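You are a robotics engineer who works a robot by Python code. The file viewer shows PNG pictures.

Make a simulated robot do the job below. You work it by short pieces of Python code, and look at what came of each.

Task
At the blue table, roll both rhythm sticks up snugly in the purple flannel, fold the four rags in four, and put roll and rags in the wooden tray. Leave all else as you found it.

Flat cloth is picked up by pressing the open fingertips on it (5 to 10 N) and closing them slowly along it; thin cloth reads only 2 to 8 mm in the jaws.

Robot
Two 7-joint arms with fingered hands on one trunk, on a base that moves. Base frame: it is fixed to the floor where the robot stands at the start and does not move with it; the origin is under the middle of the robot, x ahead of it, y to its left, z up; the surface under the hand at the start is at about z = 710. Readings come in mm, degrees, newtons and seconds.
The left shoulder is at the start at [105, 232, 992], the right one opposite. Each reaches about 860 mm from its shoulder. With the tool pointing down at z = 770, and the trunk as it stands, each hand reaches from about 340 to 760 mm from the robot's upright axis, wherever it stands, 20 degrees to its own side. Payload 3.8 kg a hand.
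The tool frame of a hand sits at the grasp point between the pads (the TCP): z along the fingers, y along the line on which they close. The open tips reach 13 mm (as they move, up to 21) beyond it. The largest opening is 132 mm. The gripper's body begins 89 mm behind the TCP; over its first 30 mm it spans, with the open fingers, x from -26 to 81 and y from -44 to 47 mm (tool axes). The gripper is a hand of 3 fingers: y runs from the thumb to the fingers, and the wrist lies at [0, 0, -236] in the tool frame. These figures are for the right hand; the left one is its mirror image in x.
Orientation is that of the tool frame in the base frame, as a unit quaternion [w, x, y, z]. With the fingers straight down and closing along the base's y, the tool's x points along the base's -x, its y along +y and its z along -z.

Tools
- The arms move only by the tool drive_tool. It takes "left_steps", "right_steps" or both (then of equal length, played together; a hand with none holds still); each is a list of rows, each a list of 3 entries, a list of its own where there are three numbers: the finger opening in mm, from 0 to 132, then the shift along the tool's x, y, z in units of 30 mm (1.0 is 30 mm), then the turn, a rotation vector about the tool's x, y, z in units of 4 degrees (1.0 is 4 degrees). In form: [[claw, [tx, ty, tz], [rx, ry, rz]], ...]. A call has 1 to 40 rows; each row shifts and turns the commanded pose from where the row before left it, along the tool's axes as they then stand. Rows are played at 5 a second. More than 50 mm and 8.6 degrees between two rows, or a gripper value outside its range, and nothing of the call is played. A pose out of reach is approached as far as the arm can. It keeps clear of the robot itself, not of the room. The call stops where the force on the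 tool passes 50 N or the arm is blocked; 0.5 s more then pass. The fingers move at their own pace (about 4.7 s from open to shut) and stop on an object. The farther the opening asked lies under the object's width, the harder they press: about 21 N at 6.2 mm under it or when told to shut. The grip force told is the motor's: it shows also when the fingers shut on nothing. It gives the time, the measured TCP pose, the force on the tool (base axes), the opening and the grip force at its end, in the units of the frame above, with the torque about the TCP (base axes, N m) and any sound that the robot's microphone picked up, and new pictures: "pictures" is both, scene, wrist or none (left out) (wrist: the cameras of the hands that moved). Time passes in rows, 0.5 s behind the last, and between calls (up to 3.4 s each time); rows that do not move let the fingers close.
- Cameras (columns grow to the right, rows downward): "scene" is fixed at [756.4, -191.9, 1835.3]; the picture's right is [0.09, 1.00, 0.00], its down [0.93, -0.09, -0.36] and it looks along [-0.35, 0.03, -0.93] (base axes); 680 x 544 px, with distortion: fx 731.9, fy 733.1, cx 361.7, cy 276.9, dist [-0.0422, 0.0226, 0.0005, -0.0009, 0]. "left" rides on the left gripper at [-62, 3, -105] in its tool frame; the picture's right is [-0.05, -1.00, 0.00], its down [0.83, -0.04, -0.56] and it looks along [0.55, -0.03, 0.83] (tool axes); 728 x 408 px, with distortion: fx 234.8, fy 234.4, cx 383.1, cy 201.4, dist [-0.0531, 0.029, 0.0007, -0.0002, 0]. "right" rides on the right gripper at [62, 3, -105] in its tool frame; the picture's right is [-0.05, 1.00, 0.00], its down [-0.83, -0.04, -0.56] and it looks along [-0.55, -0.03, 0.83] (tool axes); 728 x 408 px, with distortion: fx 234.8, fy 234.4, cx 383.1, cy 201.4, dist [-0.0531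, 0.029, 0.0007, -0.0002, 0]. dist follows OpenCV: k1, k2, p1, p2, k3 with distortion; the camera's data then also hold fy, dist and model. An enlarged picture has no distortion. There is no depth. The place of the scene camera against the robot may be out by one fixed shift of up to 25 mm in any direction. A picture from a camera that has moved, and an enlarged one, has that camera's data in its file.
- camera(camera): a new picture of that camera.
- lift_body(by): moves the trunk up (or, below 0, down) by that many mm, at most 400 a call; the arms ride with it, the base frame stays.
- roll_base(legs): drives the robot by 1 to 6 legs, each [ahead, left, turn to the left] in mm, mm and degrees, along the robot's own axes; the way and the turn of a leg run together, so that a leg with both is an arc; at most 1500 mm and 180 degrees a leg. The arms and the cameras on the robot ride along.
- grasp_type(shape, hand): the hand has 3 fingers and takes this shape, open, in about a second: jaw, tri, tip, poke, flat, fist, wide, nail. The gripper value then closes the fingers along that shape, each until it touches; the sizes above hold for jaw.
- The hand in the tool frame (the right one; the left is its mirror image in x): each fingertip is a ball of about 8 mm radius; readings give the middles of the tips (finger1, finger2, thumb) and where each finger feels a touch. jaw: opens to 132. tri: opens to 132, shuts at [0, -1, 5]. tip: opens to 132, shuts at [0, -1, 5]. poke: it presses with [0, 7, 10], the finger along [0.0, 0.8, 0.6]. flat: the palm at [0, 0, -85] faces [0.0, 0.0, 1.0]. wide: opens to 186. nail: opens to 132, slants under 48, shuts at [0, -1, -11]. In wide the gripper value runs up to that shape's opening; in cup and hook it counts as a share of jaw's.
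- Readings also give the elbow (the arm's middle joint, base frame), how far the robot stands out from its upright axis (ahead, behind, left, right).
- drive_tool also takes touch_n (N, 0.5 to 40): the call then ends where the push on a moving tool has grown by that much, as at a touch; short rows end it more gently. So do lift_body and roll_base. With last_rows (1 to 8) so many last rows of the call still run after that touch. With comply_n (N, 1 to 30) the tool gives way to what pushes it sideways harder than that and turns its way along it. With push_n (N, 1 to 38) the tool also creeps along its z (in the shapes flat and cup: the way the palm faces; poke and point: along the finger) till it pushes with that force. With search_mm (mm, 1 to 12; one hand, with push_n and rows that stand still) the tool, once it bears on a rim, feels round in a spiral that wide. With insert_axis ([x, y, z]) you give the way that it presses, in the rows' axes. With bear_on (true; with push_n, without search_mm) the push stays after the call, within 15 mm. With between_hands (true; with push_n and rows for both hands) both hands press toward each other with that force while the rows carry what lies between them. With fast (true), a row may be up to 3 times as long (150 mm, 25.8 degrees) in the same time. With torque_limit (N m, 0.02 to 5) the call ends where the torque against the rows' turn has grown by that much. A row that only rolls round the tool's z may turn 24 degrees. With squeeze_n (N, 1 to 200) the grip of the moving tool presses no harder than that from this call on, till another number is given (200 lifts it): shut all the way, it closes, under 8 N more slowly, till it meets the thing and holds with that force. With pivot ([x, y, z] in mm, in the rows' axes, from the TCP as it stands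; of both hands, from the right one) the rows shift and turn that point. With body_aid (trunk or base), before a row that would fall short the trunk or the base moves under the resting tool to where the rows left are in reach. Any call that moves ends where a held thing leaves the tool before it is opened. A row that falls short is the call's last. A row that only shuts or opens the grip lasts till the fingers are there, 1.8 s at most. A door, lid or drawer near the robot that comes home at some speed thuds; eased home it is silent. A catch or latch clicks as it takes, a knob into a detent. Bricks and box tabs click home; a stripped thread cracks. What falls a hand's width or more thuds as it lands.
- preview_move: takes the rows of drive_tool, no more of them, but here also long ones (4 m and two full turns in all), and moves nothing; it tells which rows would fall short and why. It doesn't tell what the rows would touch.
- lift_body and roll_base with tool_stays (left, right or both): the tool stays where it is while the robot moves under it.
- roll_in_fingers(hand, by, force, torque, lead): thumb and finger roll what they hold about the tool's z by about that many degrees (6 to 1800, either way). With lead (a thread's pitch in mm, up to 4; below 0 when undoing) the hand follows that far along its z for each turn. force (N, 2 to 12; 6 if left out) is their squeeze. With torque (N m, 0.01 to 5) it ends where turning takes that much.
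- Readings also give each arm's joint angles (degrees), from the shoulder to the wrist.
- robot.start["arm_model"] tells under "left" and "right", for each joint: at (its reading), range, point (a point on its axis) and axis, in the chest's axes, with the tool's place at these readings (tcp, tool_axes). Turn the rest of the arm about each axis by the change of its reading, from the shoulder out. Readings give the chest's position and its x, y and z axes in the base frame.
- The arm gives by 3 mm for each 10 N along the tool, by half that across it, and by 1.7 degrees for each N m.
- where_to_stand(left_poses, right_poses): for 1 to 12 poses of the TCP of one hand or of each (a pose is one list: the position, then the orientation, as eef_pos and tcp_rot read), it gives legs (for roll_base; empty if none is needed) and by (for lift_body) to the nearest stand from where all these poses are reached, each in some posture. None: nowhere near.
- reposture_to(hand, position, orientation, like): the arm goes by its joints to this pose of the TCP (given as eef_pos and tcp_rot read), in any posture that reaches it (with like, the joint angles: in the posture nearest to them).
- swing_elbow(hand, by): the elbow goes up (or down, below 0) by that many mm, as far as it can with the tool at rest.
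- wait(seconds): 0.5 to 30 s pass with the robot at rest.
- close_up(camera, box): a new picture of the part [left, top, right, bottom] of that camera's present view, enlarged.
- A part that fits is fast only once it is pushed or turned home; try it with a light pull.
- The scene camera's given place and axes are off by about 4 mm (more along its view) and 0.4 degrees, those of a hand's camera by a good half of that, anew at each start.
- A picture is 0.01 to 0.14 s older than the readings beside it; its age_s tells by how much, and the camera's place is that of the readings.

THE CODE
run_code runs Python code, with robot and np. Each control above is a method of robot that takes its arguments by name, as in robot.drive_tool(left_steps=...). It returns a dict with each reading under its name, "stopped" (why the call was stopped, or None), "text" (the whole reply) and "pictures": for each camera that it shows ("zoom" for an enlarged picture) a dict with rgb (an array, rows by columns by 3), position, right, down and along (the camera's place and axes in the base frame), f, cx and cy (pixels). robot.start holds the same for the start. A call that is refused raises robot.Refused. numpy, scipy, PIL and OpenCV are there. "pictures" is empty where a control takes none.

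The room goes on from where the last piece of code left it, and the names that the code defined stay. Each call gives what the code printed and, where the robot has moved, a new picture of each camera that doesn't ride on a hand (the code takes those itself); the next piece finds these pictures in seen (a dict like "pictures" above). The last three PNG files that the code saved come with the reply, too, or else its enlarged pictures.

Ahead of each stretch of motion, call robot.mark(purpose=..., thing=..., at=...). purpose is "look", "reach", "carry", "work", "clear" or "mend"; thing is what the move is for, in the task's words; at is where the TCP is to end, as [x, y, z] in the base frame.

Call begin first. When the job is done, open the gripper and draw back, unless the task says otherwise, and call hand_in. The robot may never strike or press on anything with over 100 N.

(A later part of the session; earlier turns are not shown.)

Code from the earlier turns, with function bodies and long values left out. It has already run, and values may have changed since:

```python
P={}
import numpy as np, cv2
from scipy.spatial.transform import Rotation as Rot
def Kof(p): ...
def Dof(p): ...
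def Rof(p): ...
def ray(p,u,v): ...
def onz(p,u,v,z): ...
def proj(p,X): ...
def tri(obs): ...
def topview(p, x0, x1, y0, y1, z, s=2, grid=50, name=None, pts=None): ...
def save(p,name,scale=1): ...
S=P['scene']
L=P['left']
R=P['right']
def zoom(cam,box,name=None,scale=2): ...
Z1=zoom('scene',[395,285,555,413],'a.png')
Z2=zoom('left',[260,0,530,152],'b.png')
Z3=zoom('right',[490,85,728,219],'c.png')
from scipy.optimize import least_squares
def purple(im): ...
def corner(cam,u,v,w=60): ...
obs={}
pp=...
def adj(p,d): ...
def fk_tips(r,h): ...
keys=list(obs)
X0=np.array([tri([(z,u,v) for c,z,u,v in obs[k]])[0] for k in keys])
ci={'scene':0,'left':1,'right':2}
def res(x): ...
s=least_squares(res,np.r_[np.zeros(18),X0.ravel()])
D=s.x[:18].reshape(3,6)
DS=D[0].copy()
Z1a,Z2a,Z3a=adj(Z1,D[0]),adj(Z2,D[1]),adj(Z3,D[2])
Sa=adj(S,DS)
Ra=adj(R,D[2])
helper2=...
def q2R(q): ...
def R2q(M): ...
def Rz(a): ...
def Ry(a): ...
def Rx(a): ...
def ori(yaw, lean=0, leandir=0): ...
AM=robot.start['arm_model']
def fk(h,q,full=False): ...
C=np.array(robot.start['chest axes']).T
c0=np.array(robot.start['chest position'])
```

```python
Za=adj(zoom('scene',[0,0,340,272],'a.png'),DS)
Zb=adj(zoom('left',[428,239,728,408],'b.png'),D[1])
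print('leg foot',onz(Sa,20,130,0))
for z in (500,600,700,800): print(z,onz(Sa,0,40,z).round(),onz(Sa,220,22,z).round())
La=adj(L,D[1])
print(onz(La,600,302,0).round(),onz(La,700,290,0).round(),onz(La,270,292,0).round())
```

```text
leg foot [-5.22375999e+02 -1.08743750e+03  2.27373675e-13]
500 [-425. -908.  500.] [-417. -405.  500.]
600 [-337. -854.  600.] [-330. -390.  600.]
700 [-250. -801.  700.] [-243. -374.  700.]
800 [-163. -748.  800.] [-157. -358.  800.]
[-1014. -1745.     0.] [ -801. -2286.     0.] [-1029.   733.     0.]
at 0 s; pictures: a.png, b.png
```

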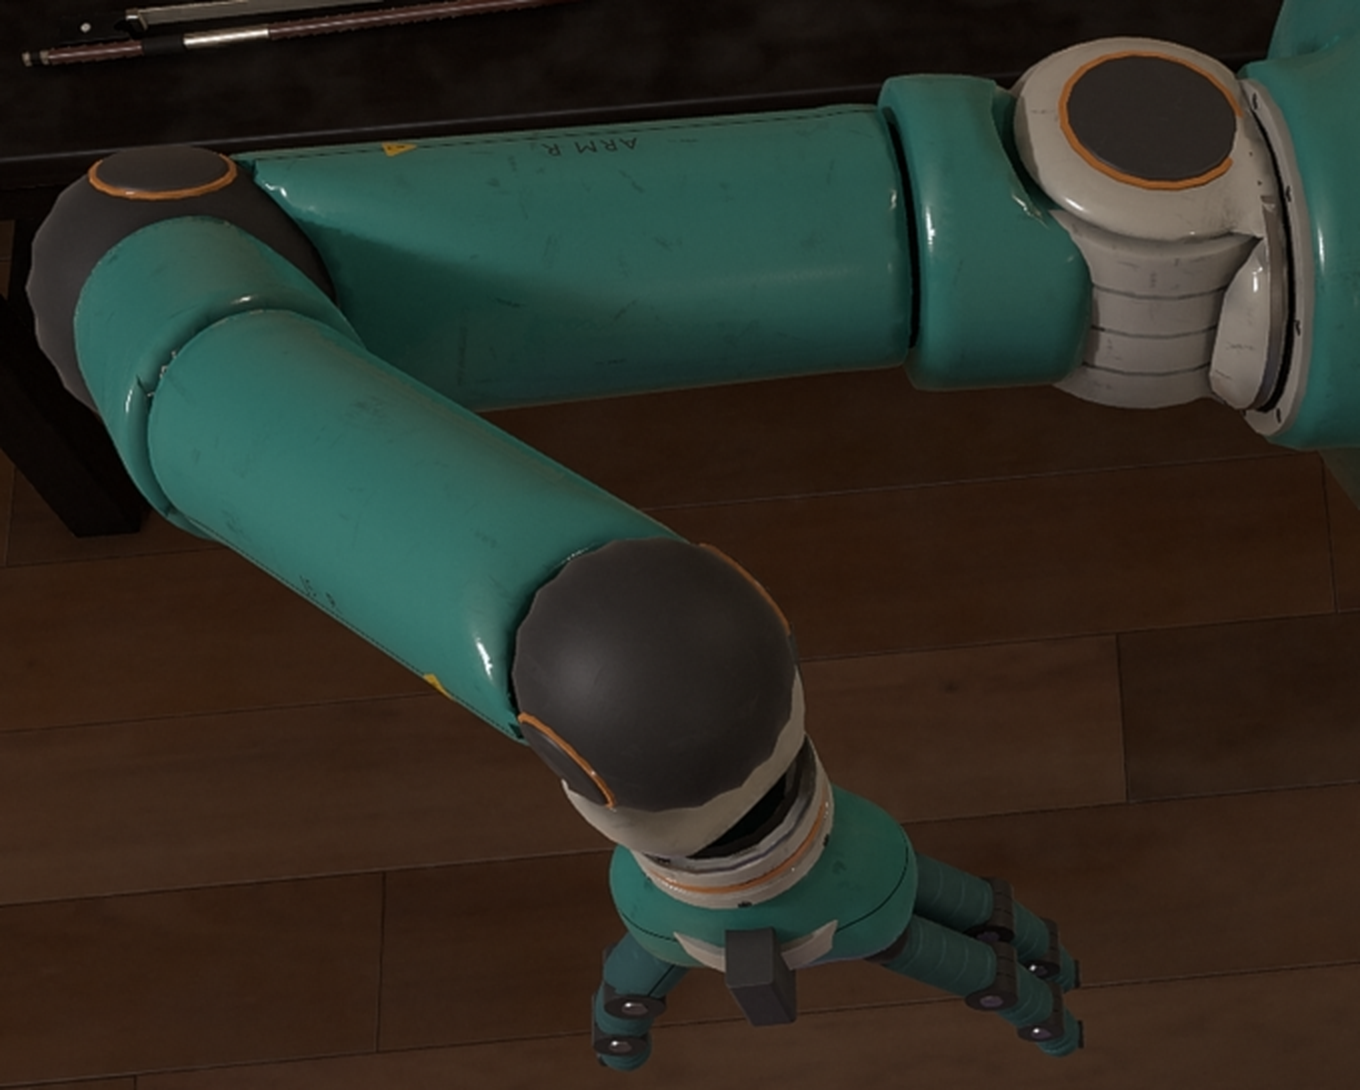

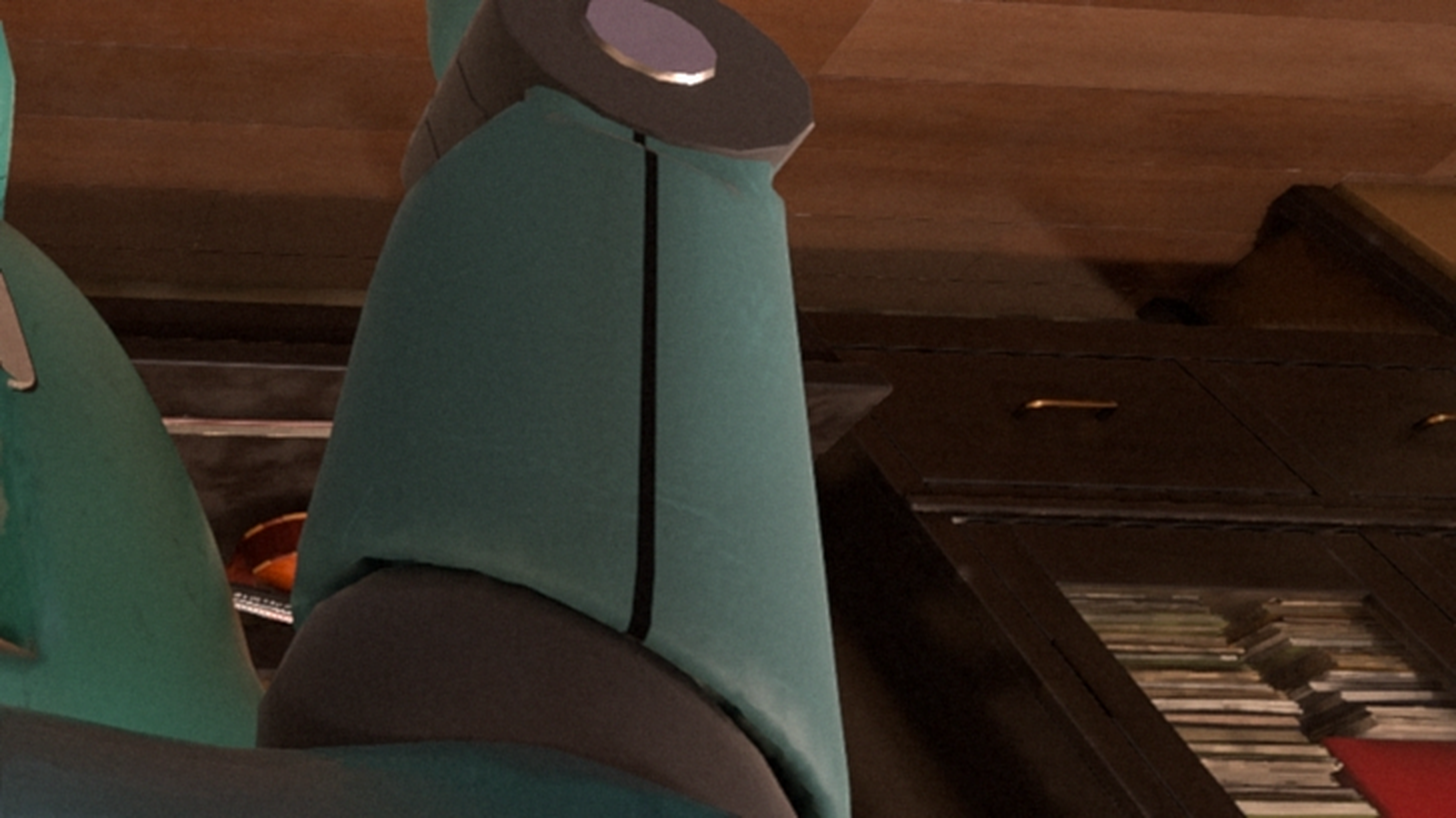

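```python
helper3=r'''
ST={}
def upd(r):
    for k,v in r.items():
        if k not in('pictures',): ST[k]=v
    return r
def cur(h): return np.array(ST[h+'_eef_pos'],float),q2R(ST[h+'_tcp_rot'])
def tips(h):
    p,M=cur(h); return p+np.array(ST[h+'_fingertips'])@M.T
CL={'left':132.,'right':132.}
def show(r,hs=('left','right')):
    print('t',r.get('time'),'stopped:',r.get('stopped'))
    for h in hs:
        if h+'_eef_pos' not in r: continue
        p,M=cur(h)
        print(' ',h,p,'yaw %.1f'%np.degrees(np.arctan2(M[1,1],M[0,1])),'z',M[:,2].round(2),'F',r.get(h+'_force'),'gap',r.get(h+'_finger_gap'),'gf',r.get(h+'_gripper_force'),'q',np.round(r.get(h+'_joint angles')).astype(int).tolist())
    known=('time:','left_eef','left_tcp','left_force:','left_ft','left_finger_gap','left_gripper','left_shape','left_fingertips','left_joint','left_elbow','right_eef','right_tcp','right_force:','right_ft','right_finger_gap','right_gripper','right_shape','right_fingertips','right_joint','right_elbow','trunk travel','stands out','chest ','robot x')
    for l in r['text'].split('\n'):
        if l.strip() and not l.startswith(known): print('  |',l)
def sample(plans,v=35.,w=7.,ease=True,smooth=1,n=None,start=None):
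    # plans: {hand:[(pos,R,claw[,v]),...]} with equally many waypoints; None keeps the value before
    W={}
    for h,wp in plans.items():
        p,M=(start[h] if start and h in start else cur(h)); L=[(p,M,CL[h],v)]
        for q in wp:
            q=list(q)+[None]*(4-len(q))
            L.append((L[-1][0] if q[0] is None else np.array(q[0],float),L[-1][1] if q[1] is None else q[1],L[-1][2] if q[2] is None else q[2],v if q[3] is None else q[3]))
        W[h]=L
    m=len(next(iter(W.values())))-1; T=[0]
    for i in range(m):
        d=1e-3
        for L in W.values():
            d=max(d,np.linalg.norm(L[i+1][0]-L[i][0])/L[i+1][3],np.degrees(Rot.from_matrix(L[i][1].T@L[i+1][1]).magnitude())/w)
        T.append(T[-1]+d)
    T=np.array(T); N=n or max(1,int(np.ceil(T[-1]))+(1 if ease and T[-1]>1.5 else 0))
    wt=np.ones(N)
    if ease and N>2: wt[0]=wt[-1]=.5
    ts=np.r_[0,np.cumsum(wt)]/wt.sum()*T[-1]; out={}
    for h,L in W.items():
        ps=[];Ms=[];cs=[]
        for t in ts:
            i=min(m-1,np.searchsorted(T,t,side='right')-1); f=min(1,(t-T[i])/(T[i+1]-T[i]))
            ps.append(L[i][0]*(1-f)+L[i+1][0]*f); Ms.append(L[i][1]@Rot.from_rotvec(Rot.from_matrix(L[i][1].T@L[i+1][1]).as_rotvec()*f).as_matrix()); cs.append(L[min(m,np.searchsorted(T,t-1e-9))][2])
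        ps=np.array(ps)
        for _ in range(smooth if m>1 else 0):
            ps[1:-1]=.25*ps[:-2]+.5*ps[1:-1]+.25*ps[2:]
        out[h]=list(zip(ps,Ms,cs))
    return out
def torows(seq):
    rows=[]
    for (p0,M0,_),(p1,M1,c) in zip(seq[:-1],seq[1:]):
        rows.append([float(c),(M0.T@(p1-p0)/30).tolist(),(np.degrees(Rot.from_matrix(M0.T@M1).as_rotvec())/4).tolist()])
    return rows
def play(seqs,pictures='none',quiet=False,hold=0,**kw):
    rows={h:torows(s) for h,s in seqs.items()}
    for h in rows: rows[h]+=[[rows[h][-1][0],[0,0,0],[0,0,0]]]*hold
    N=len(next(iter(rows.values())))
    for a in range(0,N,40):
        args={h+'_steps':rr[a:a+40] for h,rr in rows.items()}
        r=upd(robot.drive_tool(**args,**({'pictures':pictures} if pictures!='none' else {}),**kw))
        for h in rows: CL[h]=args[h+'_steps'][-1][0]
        if r['stopped']: break
    if not quiet:
        show(r,list(seqs))
        for h,s in seqs.items():
            e=cur(h)[0]-s[-1][0]; a=np.degrees(Rot.from_matrix(cur(h)[1].T@s[-1][1]).magnitude())
            if np.linalg.norm(e)>1.5 or a>1: print('  err',h,e.round(1),round(a,1))
    return r
def prev(seqs):
    rows={h+'_steps':torows(s) for h,s in seqs.items()}
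    r=robot.preview_move(**rows); print('preview:',r['text'][:900]); return r
def go(v=35.,w=7.,ease=True,smooth=1,n=None,preview=False,left=None,right=None,start=None,**kw):
    plans={h:p for h,p in (('left',left),('right',right)) if p is not None}
    s=sample(plans,v,w,ease,smooth,n,start)
    return prev(s) if preview else play(s,**kw)
def grip(left=None,right=None,n=1,**kw):
    a={}
    for h,c in (('left',left),('right',right)):
        if c is not None: a[h+'_steps']=[[float(c),[0,0,0],[0,0,0]]]*n; CL[h]=c
    r=upd(robot.drive_tool(**a,**kw)); show(r,[k[:-6] for k in a]); return r
def mark(p,t,at): robot.mark(purpose=p,thing=t,at=[float(round(x,1)) for x in at])
def adj(p,d):
    q=dict(p); Rm=Rot.from_rotvec(np.radians(d[3:6])).as_matrix(); q['position']=p['position']+d[:3]
    for k in ['right','down','along']: q[k]=Rm@p[k]
    return q
def cam(c,name=None,scale=2):
    p=robot.camera(camera=c)['pictures'][c]
    if name: save(p,name,scale)
    return adj(p,DS) if c=='scene' else p
def zoom(c,box,name=None,scale=2):
    z=robot.close_up(camera=c,box=[int(b) for b in box])['pictures']['zoom']
    if name: save(z,name,scale)
    return adj(z,DS) if c=='scene' else z
def zoomat(c,X,half,name=None,scale=2):
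    p=cam(c); H,W=p['rgb'].shape[:2]; u,v=proj(p,X)[0]; d=(np.array(X)-p['position'])@p['along']; w=min(W/2,half*p['f']/d); h=w*H/W
    u=np.clip(u,w,W-w); v=np.clip(v,h,H-h)
    return zoom(c,[u-w,v-h,u+w,v+h],name,scale)
'''
exec(helper3); open('helper.py','a').write(helper3)
upd(robot.start)
A=np.array([458.1,-3.4,738.6]); B=np.array([503.4,-13.9,739.0])
mark('reach','near rhythm stick',A+[0,0,8])
go(left=[(A+[0,0,60],ori(167.2),32)],v=30,preview=True)
r=go(left=[(A+[0,0,60],ori(167.2),32)],v=30,hold=2)
print(ST['left_fingertips'])
W1=cam('left','a.png')
```

```text
preview: every row is in reach
left fingertips at the last pose, as now bent (base frame): [[389.0, 24.0, 794.0], [383.0, 1.0, 794.0], [531.0, -20.0, 795.0]]
t 3.1 stopped: None
  left [458.   -3.9 798.8] yaw 167.1 z [-0. -0. -1.] F [0.3, -0.1, 0.0] gap 31.4 gf 0.1 q [133, 45, -84, 104, -78, 83, 74]
  | left_mean force: [0.25, 0.03, 0.05]
  | right_mean force: [0.03, 0.0, -0.04]
  | left joints allow a turn about the tool's z of: [240.0, -100.0]
[[-12.3, 24.0, 5.1], [12.1, 24.2, 5.4], [-0.4, -25.2, 4.7]]
at 3 s; pictures: scene, a.png
```

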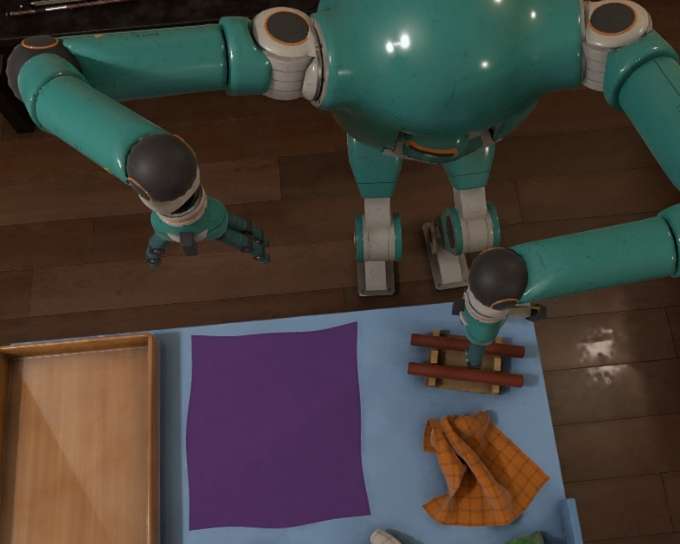

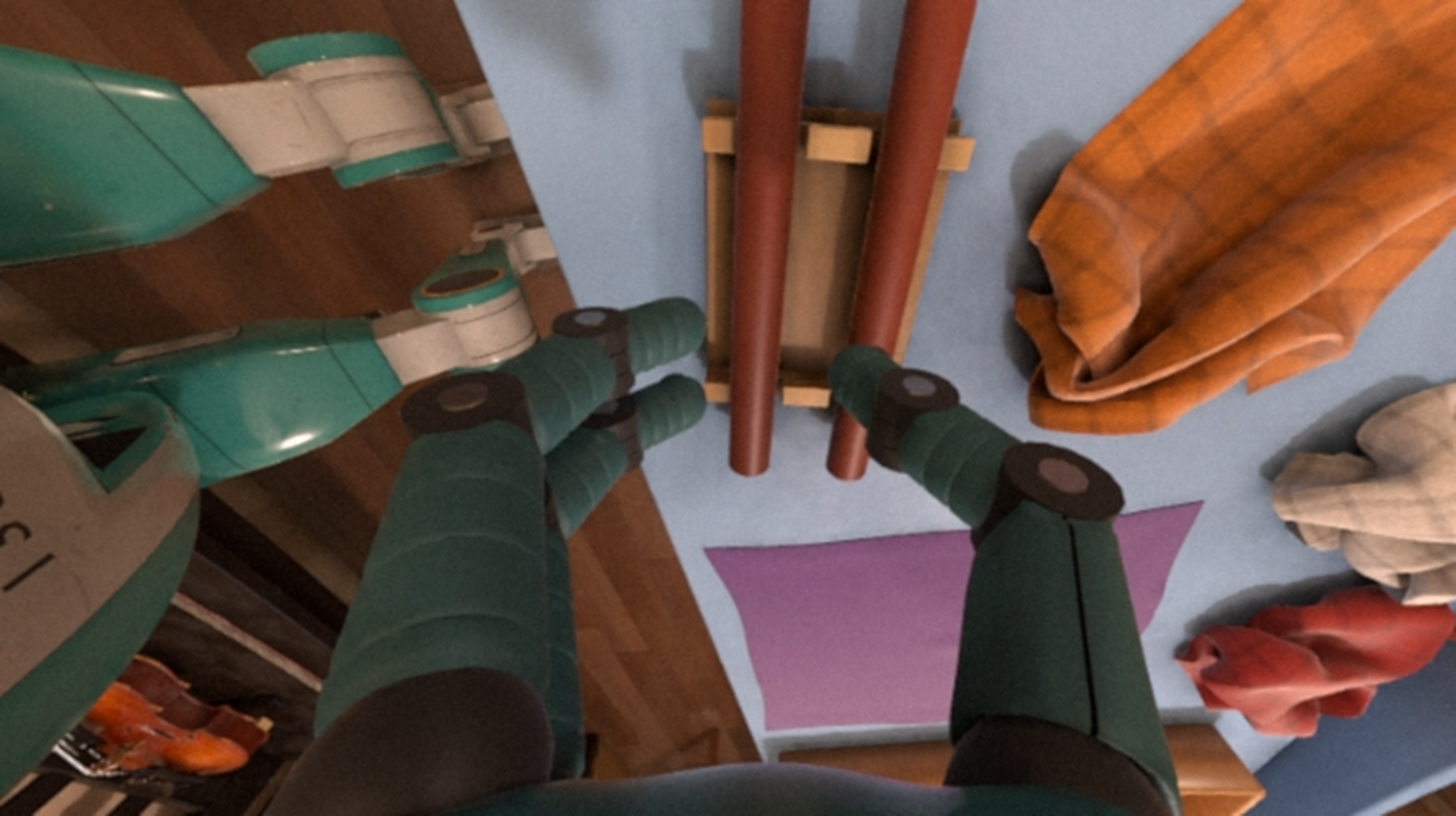

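```python
p,M=cur('left')
def intool(pic,u,v,x,h='left'):
    p,M=cur(h); o,d=ray(pic,u,v); o=M.T@(o-p); d=M.T@d; return (o+d*(x-o[0])/d[0]).round(1)
print('thumb pins',intool(W1,460,193,-10),intool(W1,531.5,237,-11),'tip',intool(W1,430,187,0))
print('finger pins',intool(W1,295,159,-22),intool(W1,232,199,-23),'tip',intool(W1,338,163,-12))
for nm,(u,v),X in [('ml',(838,143),[492.2,38.8,735.5]),('nl',(718,134),[453,47.7,735.5]),('fl',(957,153),[529.9,29.9,735.5]),('mr',(805,396),[469.9,-56.9,735.5])]:
    print(nm,onz(W1,u/2,v/2,735.5).round(1),X)
print(onz(W1,750/2,455/2,738).round(1),onz(W1,847/2,462/2,738).round(1),onz(W1,705/2,547/2,716).round(1),onz(W1,1204/2,500/2,716).round(1))
print(proj(W1,A)*2,proj(W1,B)*2,proj(W1,tips('left'))*2)
```

```text
thumb pins [-10.  -34.3 -16.5] [-11.  -51.2 -45.3] tip [  0.  -26.2   5.2]
finger pins [-22.   36.3 -15.4] [-23.   44.5 -47.6] tip [-12.   22.4   4.2]
ml [489.6  40.7 735.5] [492.2, 38.8, 735.5]
nl [452.8  49.7 735.5] [453, 47.7, 735.5]
fl [527.   31.6 735.5] [529.9, 29.9, 735.5]
mr [466.9 -52.4 735.5] [469.9, -56.9, 735.5]
[438.1 -78.4 738. ] [481.5 -90.2 738. ] [ 392.8 -163.6  716. ] [ 681.9 -173.9  716. ]
[[764.35849031 293.42593468]] [[890.48289795 300.88701444]] [[670.04134964 323.07302677]
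 [674.75356033 402.67996857]
 [856.80145749 373.42450477]]
at 3 s; pictures: none, as the robot has not moved
```

```python
G=A+[-2,0.5,4]
mark('reach','near rhythm stick',G)
r=go(left=[(G,ori(167.2),32)],v=20)
r=grip(left=10,squeeze_n=12)
print(r['text'])
W2=zoom('left',[250,80,520,232],'a.png')
```

```text
t 4.3 stopped: None
  left [456.5  -2.7 742.5] yaw 167.5 z [ 0. -0. -1.] F [0.2, 0.0, -0.1] gap 31.4 gf 0.0 q [129, 44, -89, 106, -84, 78, 76]
  | left joints allow a turn about the tool's z of: [240.0, -130.0]
t 5.7 stopped: None
  left [456.4  -2.5 743.5] yaw 167.5 z [ 0.01 -0.   -1.  ] F [-0.1, 0.1, 2.0] gap 15.6 gf 5.1 q [129, 44, -89, 106, -84, 78, 76]
  | left_mean force: [0.05, -0.13, 0.54]
  | left_touch: [[-11.1, 7.6, 7.3], [12.3, 8.8, 8.3], [-0.4, -7.6, 6.8]]
  | right_mean force: [-0.06, -0.09, -0.01]
  | left joints allow a turn about the tool's z of: [240.0, -130.0]
time: 5.7
left_eef_pos: [456.4, -2.5, 743.5]
left_tcp_rot: [0.001, -0.626, 0.78, -0.003]
left_force: [-0.1, 0.1, 2.0]
left_mean force: [0.05, -0.13, 0.54]
left_ft_torque: [0.02, 0.03, 0.0]
left_finger_gap: 15.6
left_gripper_force: 5.1
left_shape: jaw
left_fingertips: [[-12.5, 14.2, 4.9], [12.5, 13.2, 4.0], [0.2, -14.1, 2.3]]
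left_touch: [[-11.1, 7.6, 7.3], [12.3, 8.8, 8.3], [-0.4, -7.6, 6.8]]
left_joint angles: [128.7, 43.7, -88.8, 105.9, -83.5, 77.7, 76.5]
left_elbow: [421.0, 289.1, 1039.0]
right_eef_pos: [355.3, -363.9, 946.5]
right_tcp_rot: [0.003, 0.004, 1.0, 0.0]
right_force: [0.0, 0.1, -0.1]
right_mean force: [-0.06, -0.09, -0.01]
right_ft_torque: [-0.01, 0.0, 0.0]
right_finger_gap: 131.9
right_gripper_force: 0.1
right_shape: jaw
right_fingertips: [[12.1, 73.8, 5.1], [-12.0, 73.9, 4.5], [-0.1, -75.1, 3.7]]
right_joint angles: [-51.7, 106.0, 115.5, 118.2, 117.2, -107.3, -44.8]
right_elbow: [136.9, -542.1, 1079.8]
left joints allow a turn about the tool's z of: [240.0, -130.0]
trunk travel left (down, up): [-279.0, 203.0]
robot x, y, heading: [0.6, 3.1, -0.2]
stands out: [520.0, 290.0, 350.0, 620.0]
chest position: [58.1, 0.1, 983.2]
chest axes: [[0.8323, 0.0, -0.5543], [0.0, 1.0, 0.0], [0.5543, 0.0, 0.8323]]
at 6 s; pictures: scene, a.png
```

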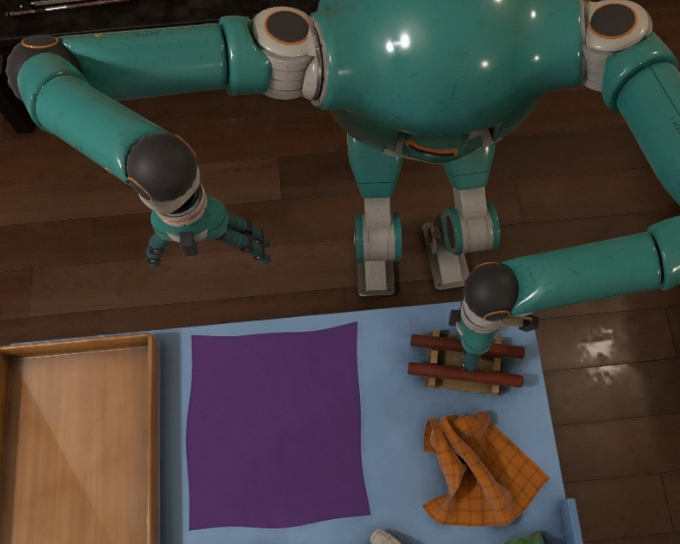

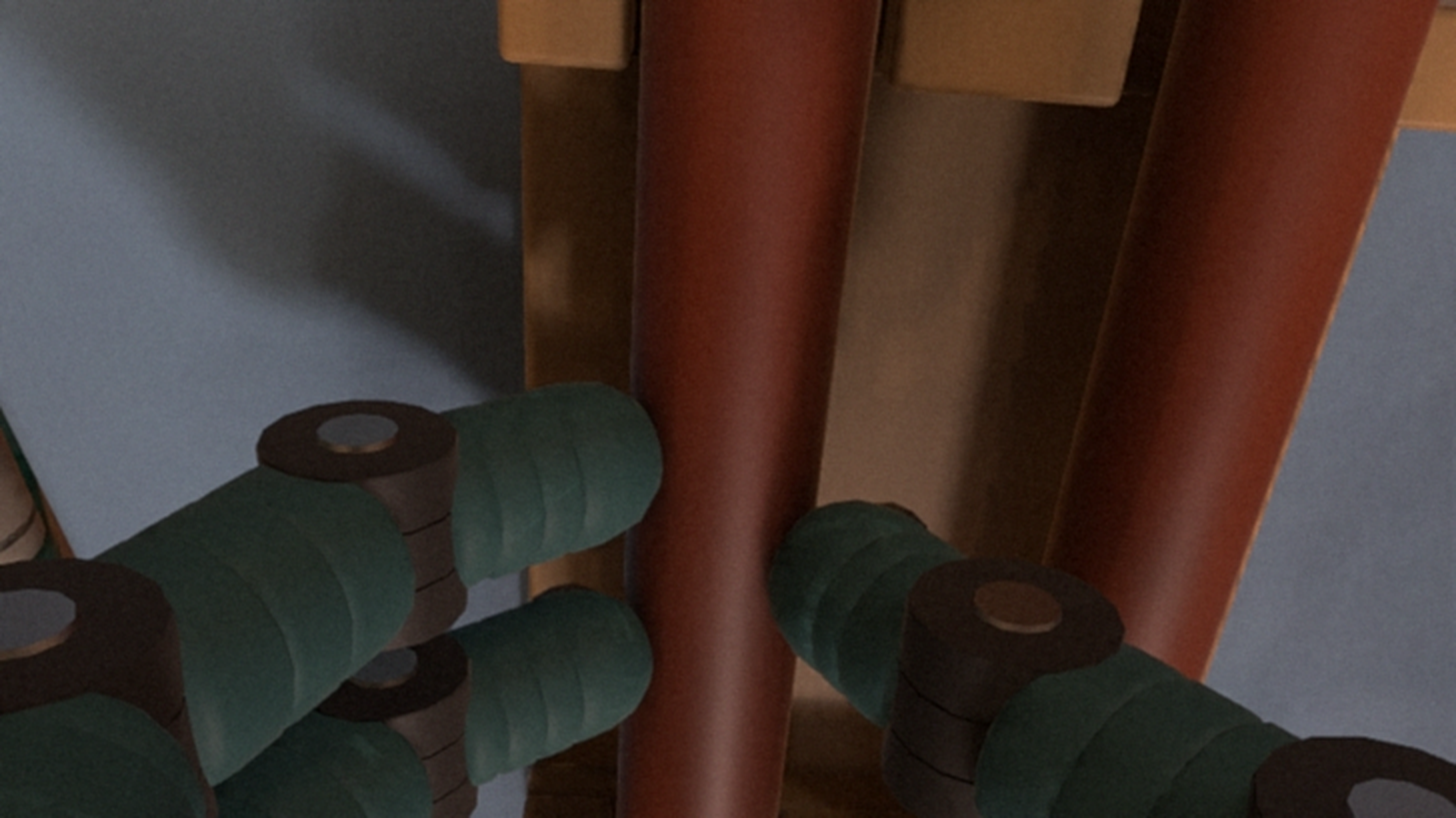

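```python
G=np.array([456.6,-2.6,735.3])
mark('mend','near rhythm stick',G)
r=go(left=[(None,None,24),(G,ori(167.4),24)],v=5,ease=False)
r=grip(left=8,squeeze_n=12)
print(ST['left_fingertips'])
W2=zoom('left',[250,80,520,232],'a.png')
```

```text
t 6.5 stopped: None
  left [456.9  -2.4 734.8] yaw 167.5 z [-0.  0. -1.] F [-0.1, -0.1, 0.1] gap 22.2 gf 0.0 q [128, 43, -89, 105, -84, 78, 76]
  | left joints allow a turn about the tool's z of: [240.0, -130.0]
t 7.7 stopped: None
  left [456.4  -2.5 734.5] yaw 167.5 z [-0.    0.01 -1.  ] F [0.1, -0.2, 0.0] gap 17.2 gf 12.1 q [128, 43, -89, 105, -84, 78, 76]
  | left_mean force: [0.05, -0.17, 0.24]
  | left_touch: [[-11.2, 10.6, 4.8], [12.3, 9.9, 5.1], [0.3, -9.1, 2.8]]
  | right_mean force: [-0.09, -0.06, 0.04]
  | left joints allow a turn about the tool's z of: [240.0, -130.0]
[[-11.9, 16.0, 4.9], [12.4, 16.1, 5.0], [-0.1, -16.1, 3.3]]
at 8 s; pictures: scene, a.png
```

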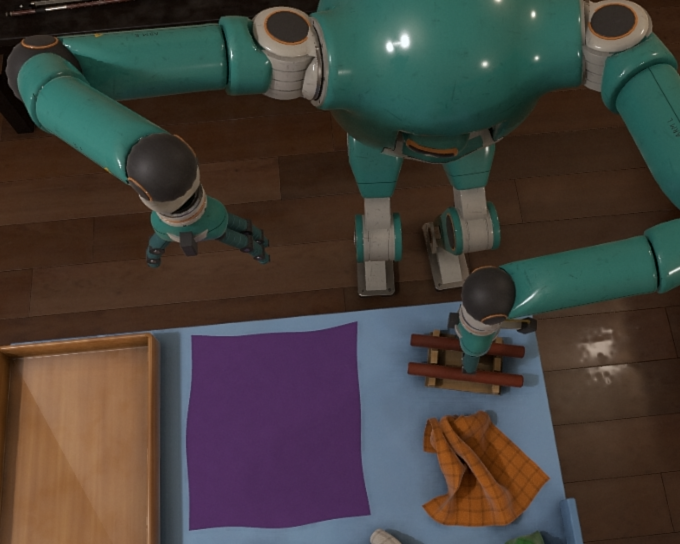

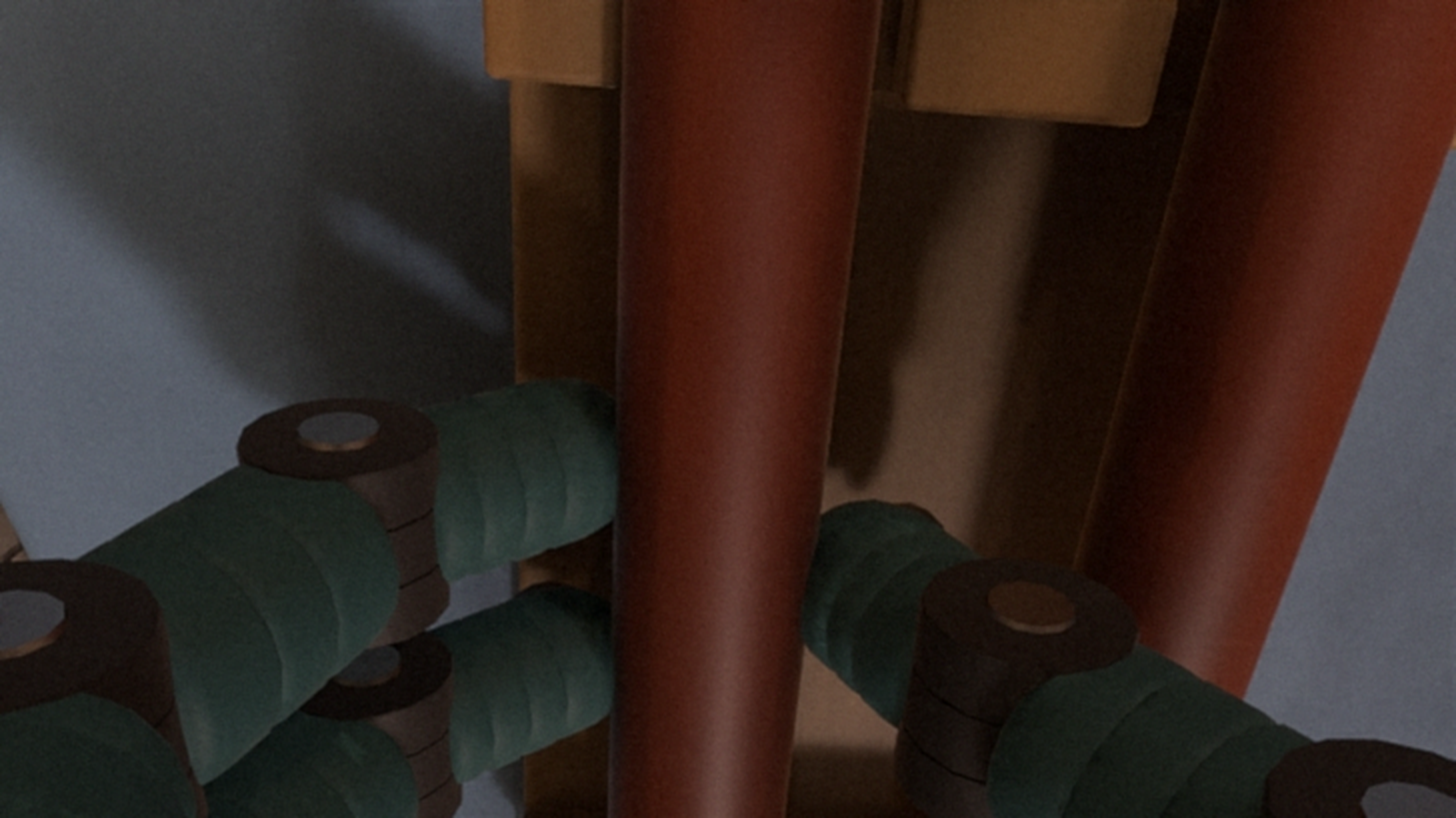

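```python
DS[2]-=7
mark('carry','near rhythm stick',[507,-310,724])
r=go(left=[([456.6,-2.6,750],None,8,12),([462,-8,785],ori(173),8)],v=20)
r=upd(robot.roll_base(legs=[[25,-285,0]])); show(r); print(ST['robot x, y, heading'],ST['chest position'])
W3=cam('left','a.png'); W4=cam('right','b.png')
```

```text
t 9.2 stopped: None
  left [461.7  -8.5 784.8] yaw 172.6 z [-0. -0. -1.] F [0.2, -0.2, -0.7] gap 15.8 gf 12.1 q [132, 44, -86, 103, -79, 82, 80]
  | left_touch: [[-11.4, 9.7, 4.8], [12.3, 9.2, 5.1], [-0.3, -9.3, 3.7]]
  | left joints allow a turn about the tool's z of: [250.0, -90.0]
t 12.3 stopped: None
  left [ 485.7 -289.5  784.5] yaw 172.5 z [-0.   -0.01 -1.  ] F [0.3, -0.1, -0.5] gap 15.8 gf 11.6 q [132, 44, -86, 103, -79, 82, 80]
  right [ 379.5 -645.6  946.7] yaw 89.5 z [ 0.01 -0.   -1.  ] F [0.0, -0.1, -0.2] gap 131.9 gf 0.0 q [-52, 106, 116, 118, 117, -107, -45]
  | left_touch: [[-10.7, 9.3, 5.0], [11.4, 9.7, 5.1], [-0.1, -10.0, 4.2]]
[23.4, -282.2, 0.2] [82.1, -281.4, 983.2]
at 12 s; pictures: scene, a.png, b.png
```

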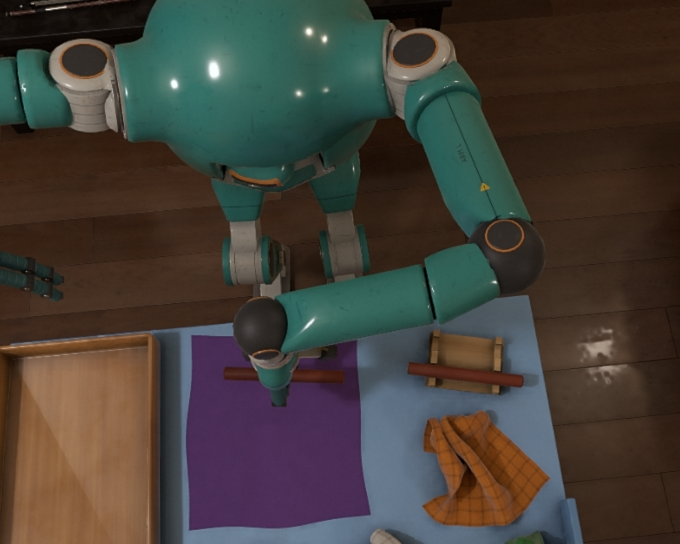

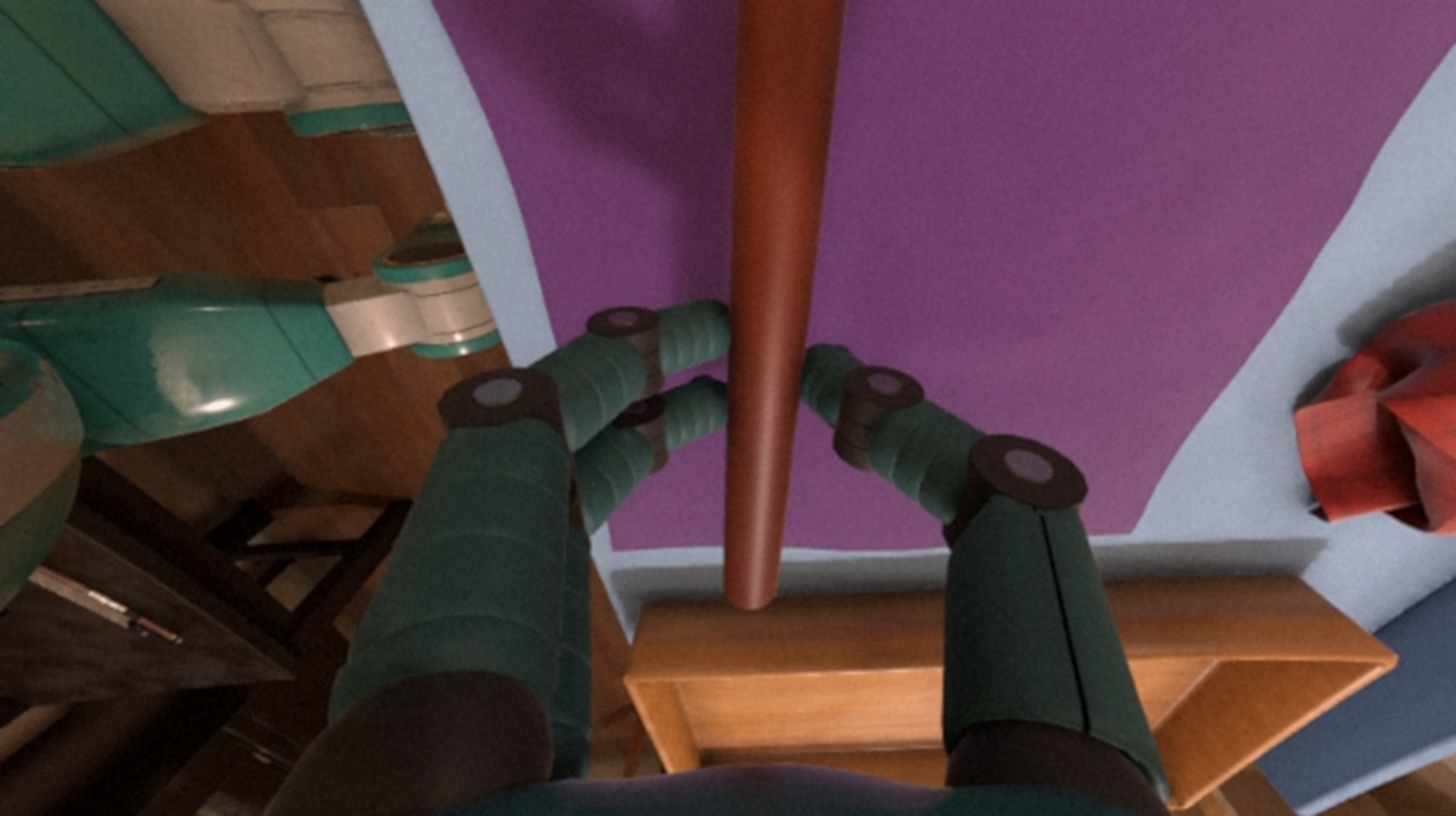

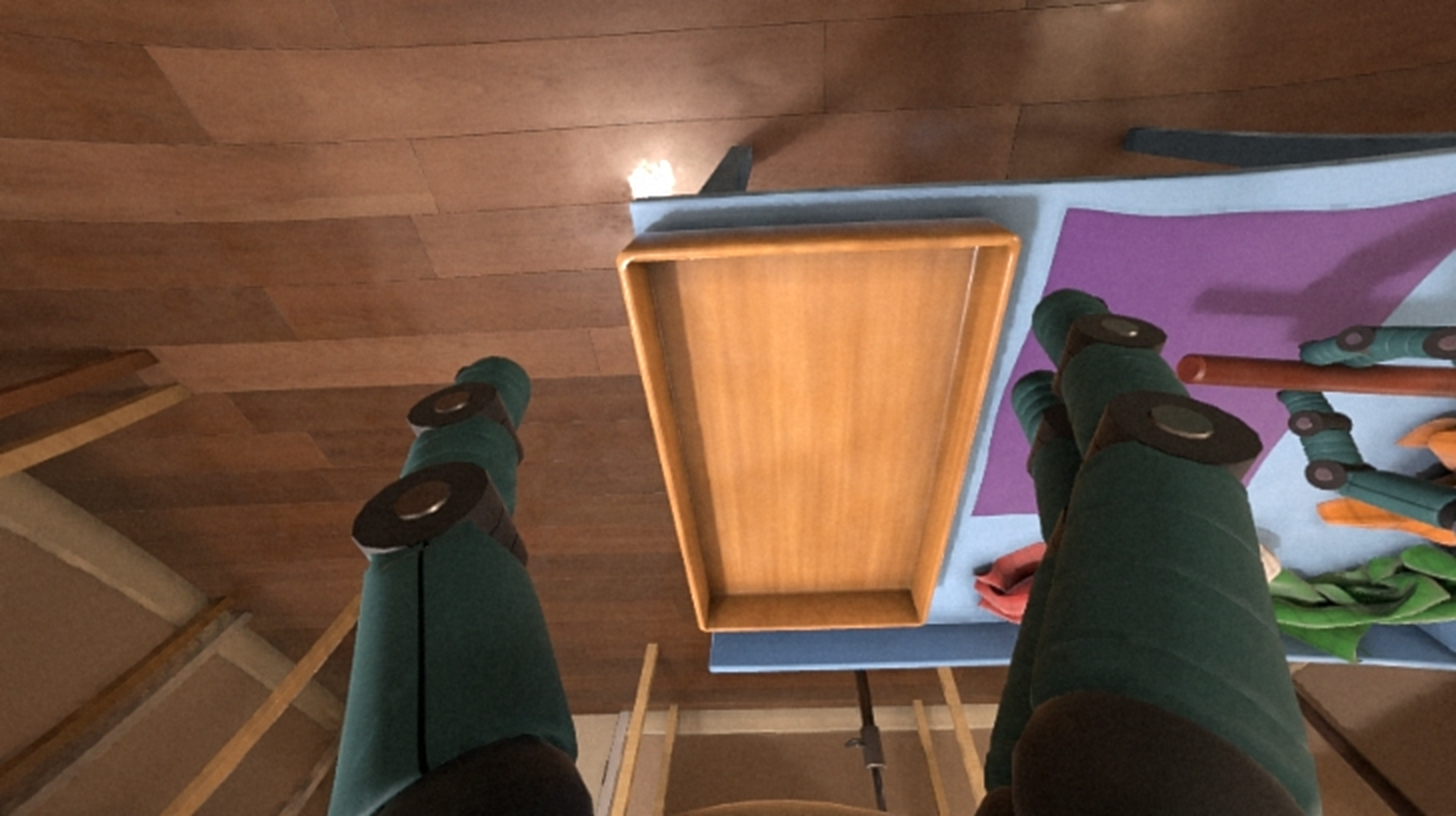

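```python
Zs=zoom('scene',[180,300,380,460],'a.png')
S2=cam('scene')
print(onz(S2,224,373.5,780).round(1),onz(S2,342,377,780).round(1))
print('flannel by wrist',onz(W3,611/2,550/2,710).round(1),onz(W3,1130/2,533/2,710).round(1),onz(W3,525/2,230/2,710).round(1))
print('flannel by scene',[onz(S2,u/2,v/2,710).round(1) for u,v in [(715,644),(383,671),(379,1060),(741,1029),(550,665)]])
print('tray by right',[onz(W4,u/2,v/2,753).round(0) for u,v in [(620,256),(1018,238),(925,625),(700,630)]])
print('tray by left',[onz(W3,u/2,v/2,753).round(0) for u,v in [(627,676),(1395,660)]])
print(tri([(W4,620/2,256/2),(R,213/2,315/2)]),tri([(W4,1018/2,238/2),(W3,627/2,676/2)]),tri([(W4,925/2,625/2),(W3,1395/2,660/2)]))
```

```text
[ 475.6 -375.2  780. ] [ 498.9 -202.6  780. ]
flannel by wrist [ 382.5 -444.4  710. ] [ 684.6 -453.6  710. ] [ 398.2 -262.5  710. ]
flannel by scene [array([ 395.5, -170. ,  710. ]), array([ 390.1, -436.9,  710. ]), array([ 686.4, -446.8,  710. ]), array([ 691.7, -180.8,  710. ]), array([ 399.1, -303.2,  710. ])]
tray by right [array([ 399., -739.,  753.]), array([ 402., -489.,  753.]), array([ 835., -490.,  753.]), array([ 828., -749.,  753.])]
tray by left [array([ 387., -506.,  753.]), array([ 808., -510.,  753.])]
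(array([ 395.56477458, -737.148213  ,  759.78755651]), [1.2, 1.2]) (array([ 396.27042112, -491.46996351,  760.84603608]), [3.5, 3.5]) (array([ 801.24634619, -499.90353051,  763.92284795]), [7.5, 7.5])
at 12 s; pictures: a.png
```

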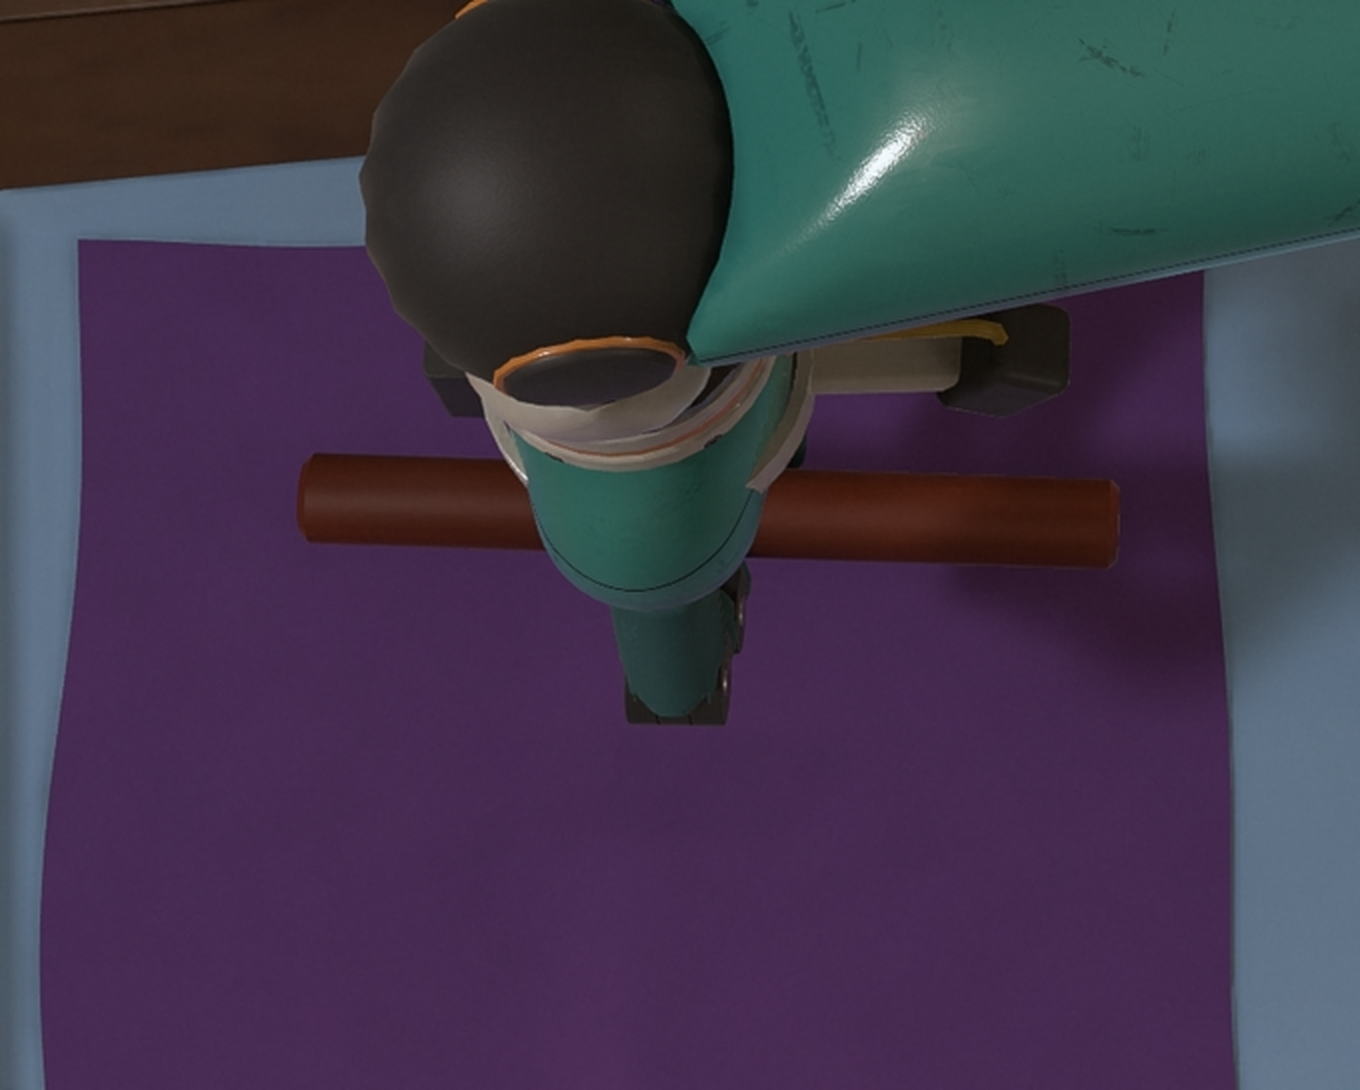

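```python
mark('carry','near rhythm stick',[507,-308,724])
r=go(left=[([503,-305,755],ori(178),8),([507,-308,736],ori(178),8,12)],v=20)
r=go(left=[([507,-308,716],ori(178),8)],v=2,ease=False,touch_n=2)
print(ST['left_fingertips'])
W2=zoom('left',[250,80,520,232],'a.png')
```

```text
t 13.8 stopped: None
  left [ 507.1 -308.   736.2] yaw 178.4 z [ 0.  0. -1.] F [0.3, -0.3, -0.6] gap 15.0 gf 12.1 q [128, 38, -89, 96, -83, 78, 83]
  | left_touch: [[-11.3, 9.9, 5.0], [12.0, 10.6, 6.2], [-0.1, -10.2, 3.9]]
  | left joints allow a turn about the tool's z of: [250.0, -90.0]
t 16.0 stopped: stopped in row 9 (left hand): the force on the tool changed by as much as was asked; the commanded pose now lies on the row's line, as far along as the tool got
  left [ 507.4 -308.1  724.2] yaw 177.7 z [ 0.  0. -1.] F [0.1, -0.3, 0.3] gap 15.1 gf 12.6 q [127, 38, -89, 96, -84, 78, 82]
  | left_touch: [[-11.3, 9.8, 5.6], [11.7, 9.8, 5.2], [0.1, -9.9, 3.1]]
  | left joints allow a turn about the tool's z of: [250.0, -90.0]
  | stopped in row 9 (left hand): the force on the tool changed by as much as was asked; the commanded pose now lies on the row's line, as far along as the tool got
  err left [ 0.4 -0.1  8.2] 0.3
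[[-11.9, 16.0, 4.9], [11.2, 16.3, 6.2], [-0.8, -15.7, 4.1]]
at 16 s; pictures: scene, a.png
```

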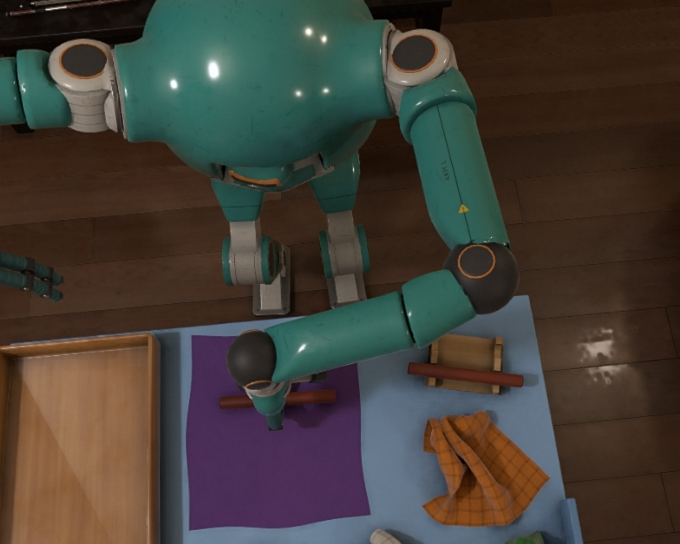

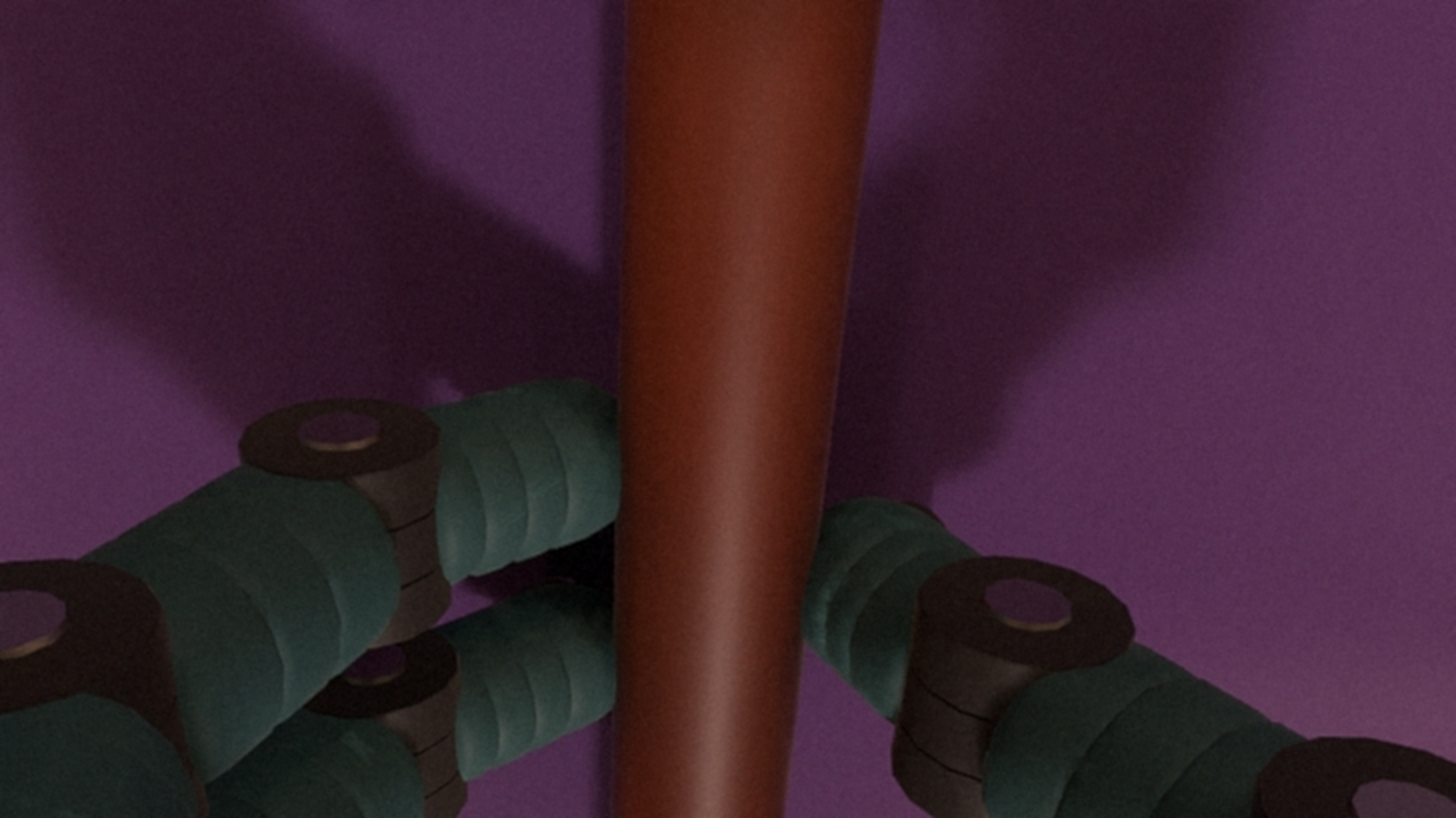

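```python
mark('clear','near rhythm stick',[507,-300,765])
r=grip(left=32,quiet=None) if False else grip(left=32)
G=np.array([502,-13,734.6])
mark('reach','far rhythm stick',G)
r=go(left=[([507,-308,750],None,32,15),([506,-270,785],ori(176),34),([502,-40,790],ori(167.3),34),(G+[0,0,35],ori(167.3),34,20)],v=42)
W1=cam('left','a.png')
print(proj(W1,[503.4,-13.9,731])*2,proj(W1,G-[0,0,4])*2)
```

```text
t 16.9 stopped: None
  left [ 507.5 -308.2  724.2] yaw 177.7 z [ 0.  0. -1.] F [0.4, -0.2, -0.2] gap 33.8 gf 0.1 q [127, 38, -89, 96, -84, 78, 82]
  | left_mean force: [0.28, -0.24, -0.06]
  | right_mean force: [-0.13, -0.06, -0.08]
  | left joints allow a turn about the tool's z of: [250.0, -90.0]
t 19.7 stopped: None
  left [500.9 -12.3 768.5] yaw 167.5 z [-0.01 -0.01 -1.  ] F [0.0, -0.2, -0.1] gap 34.6 gf 0.0 q [120, 88, -85, 117, -81, 80, 42]
  | left joints allow a turn about the tool's z of: [210.0, -130.0]
  err left [-1.1  0.7 -1.1] 0.5
[[773.28942047 322.25727472]] [[768.60298769 319.88585076]]
at 20 s; pictures: scene, a.png
```

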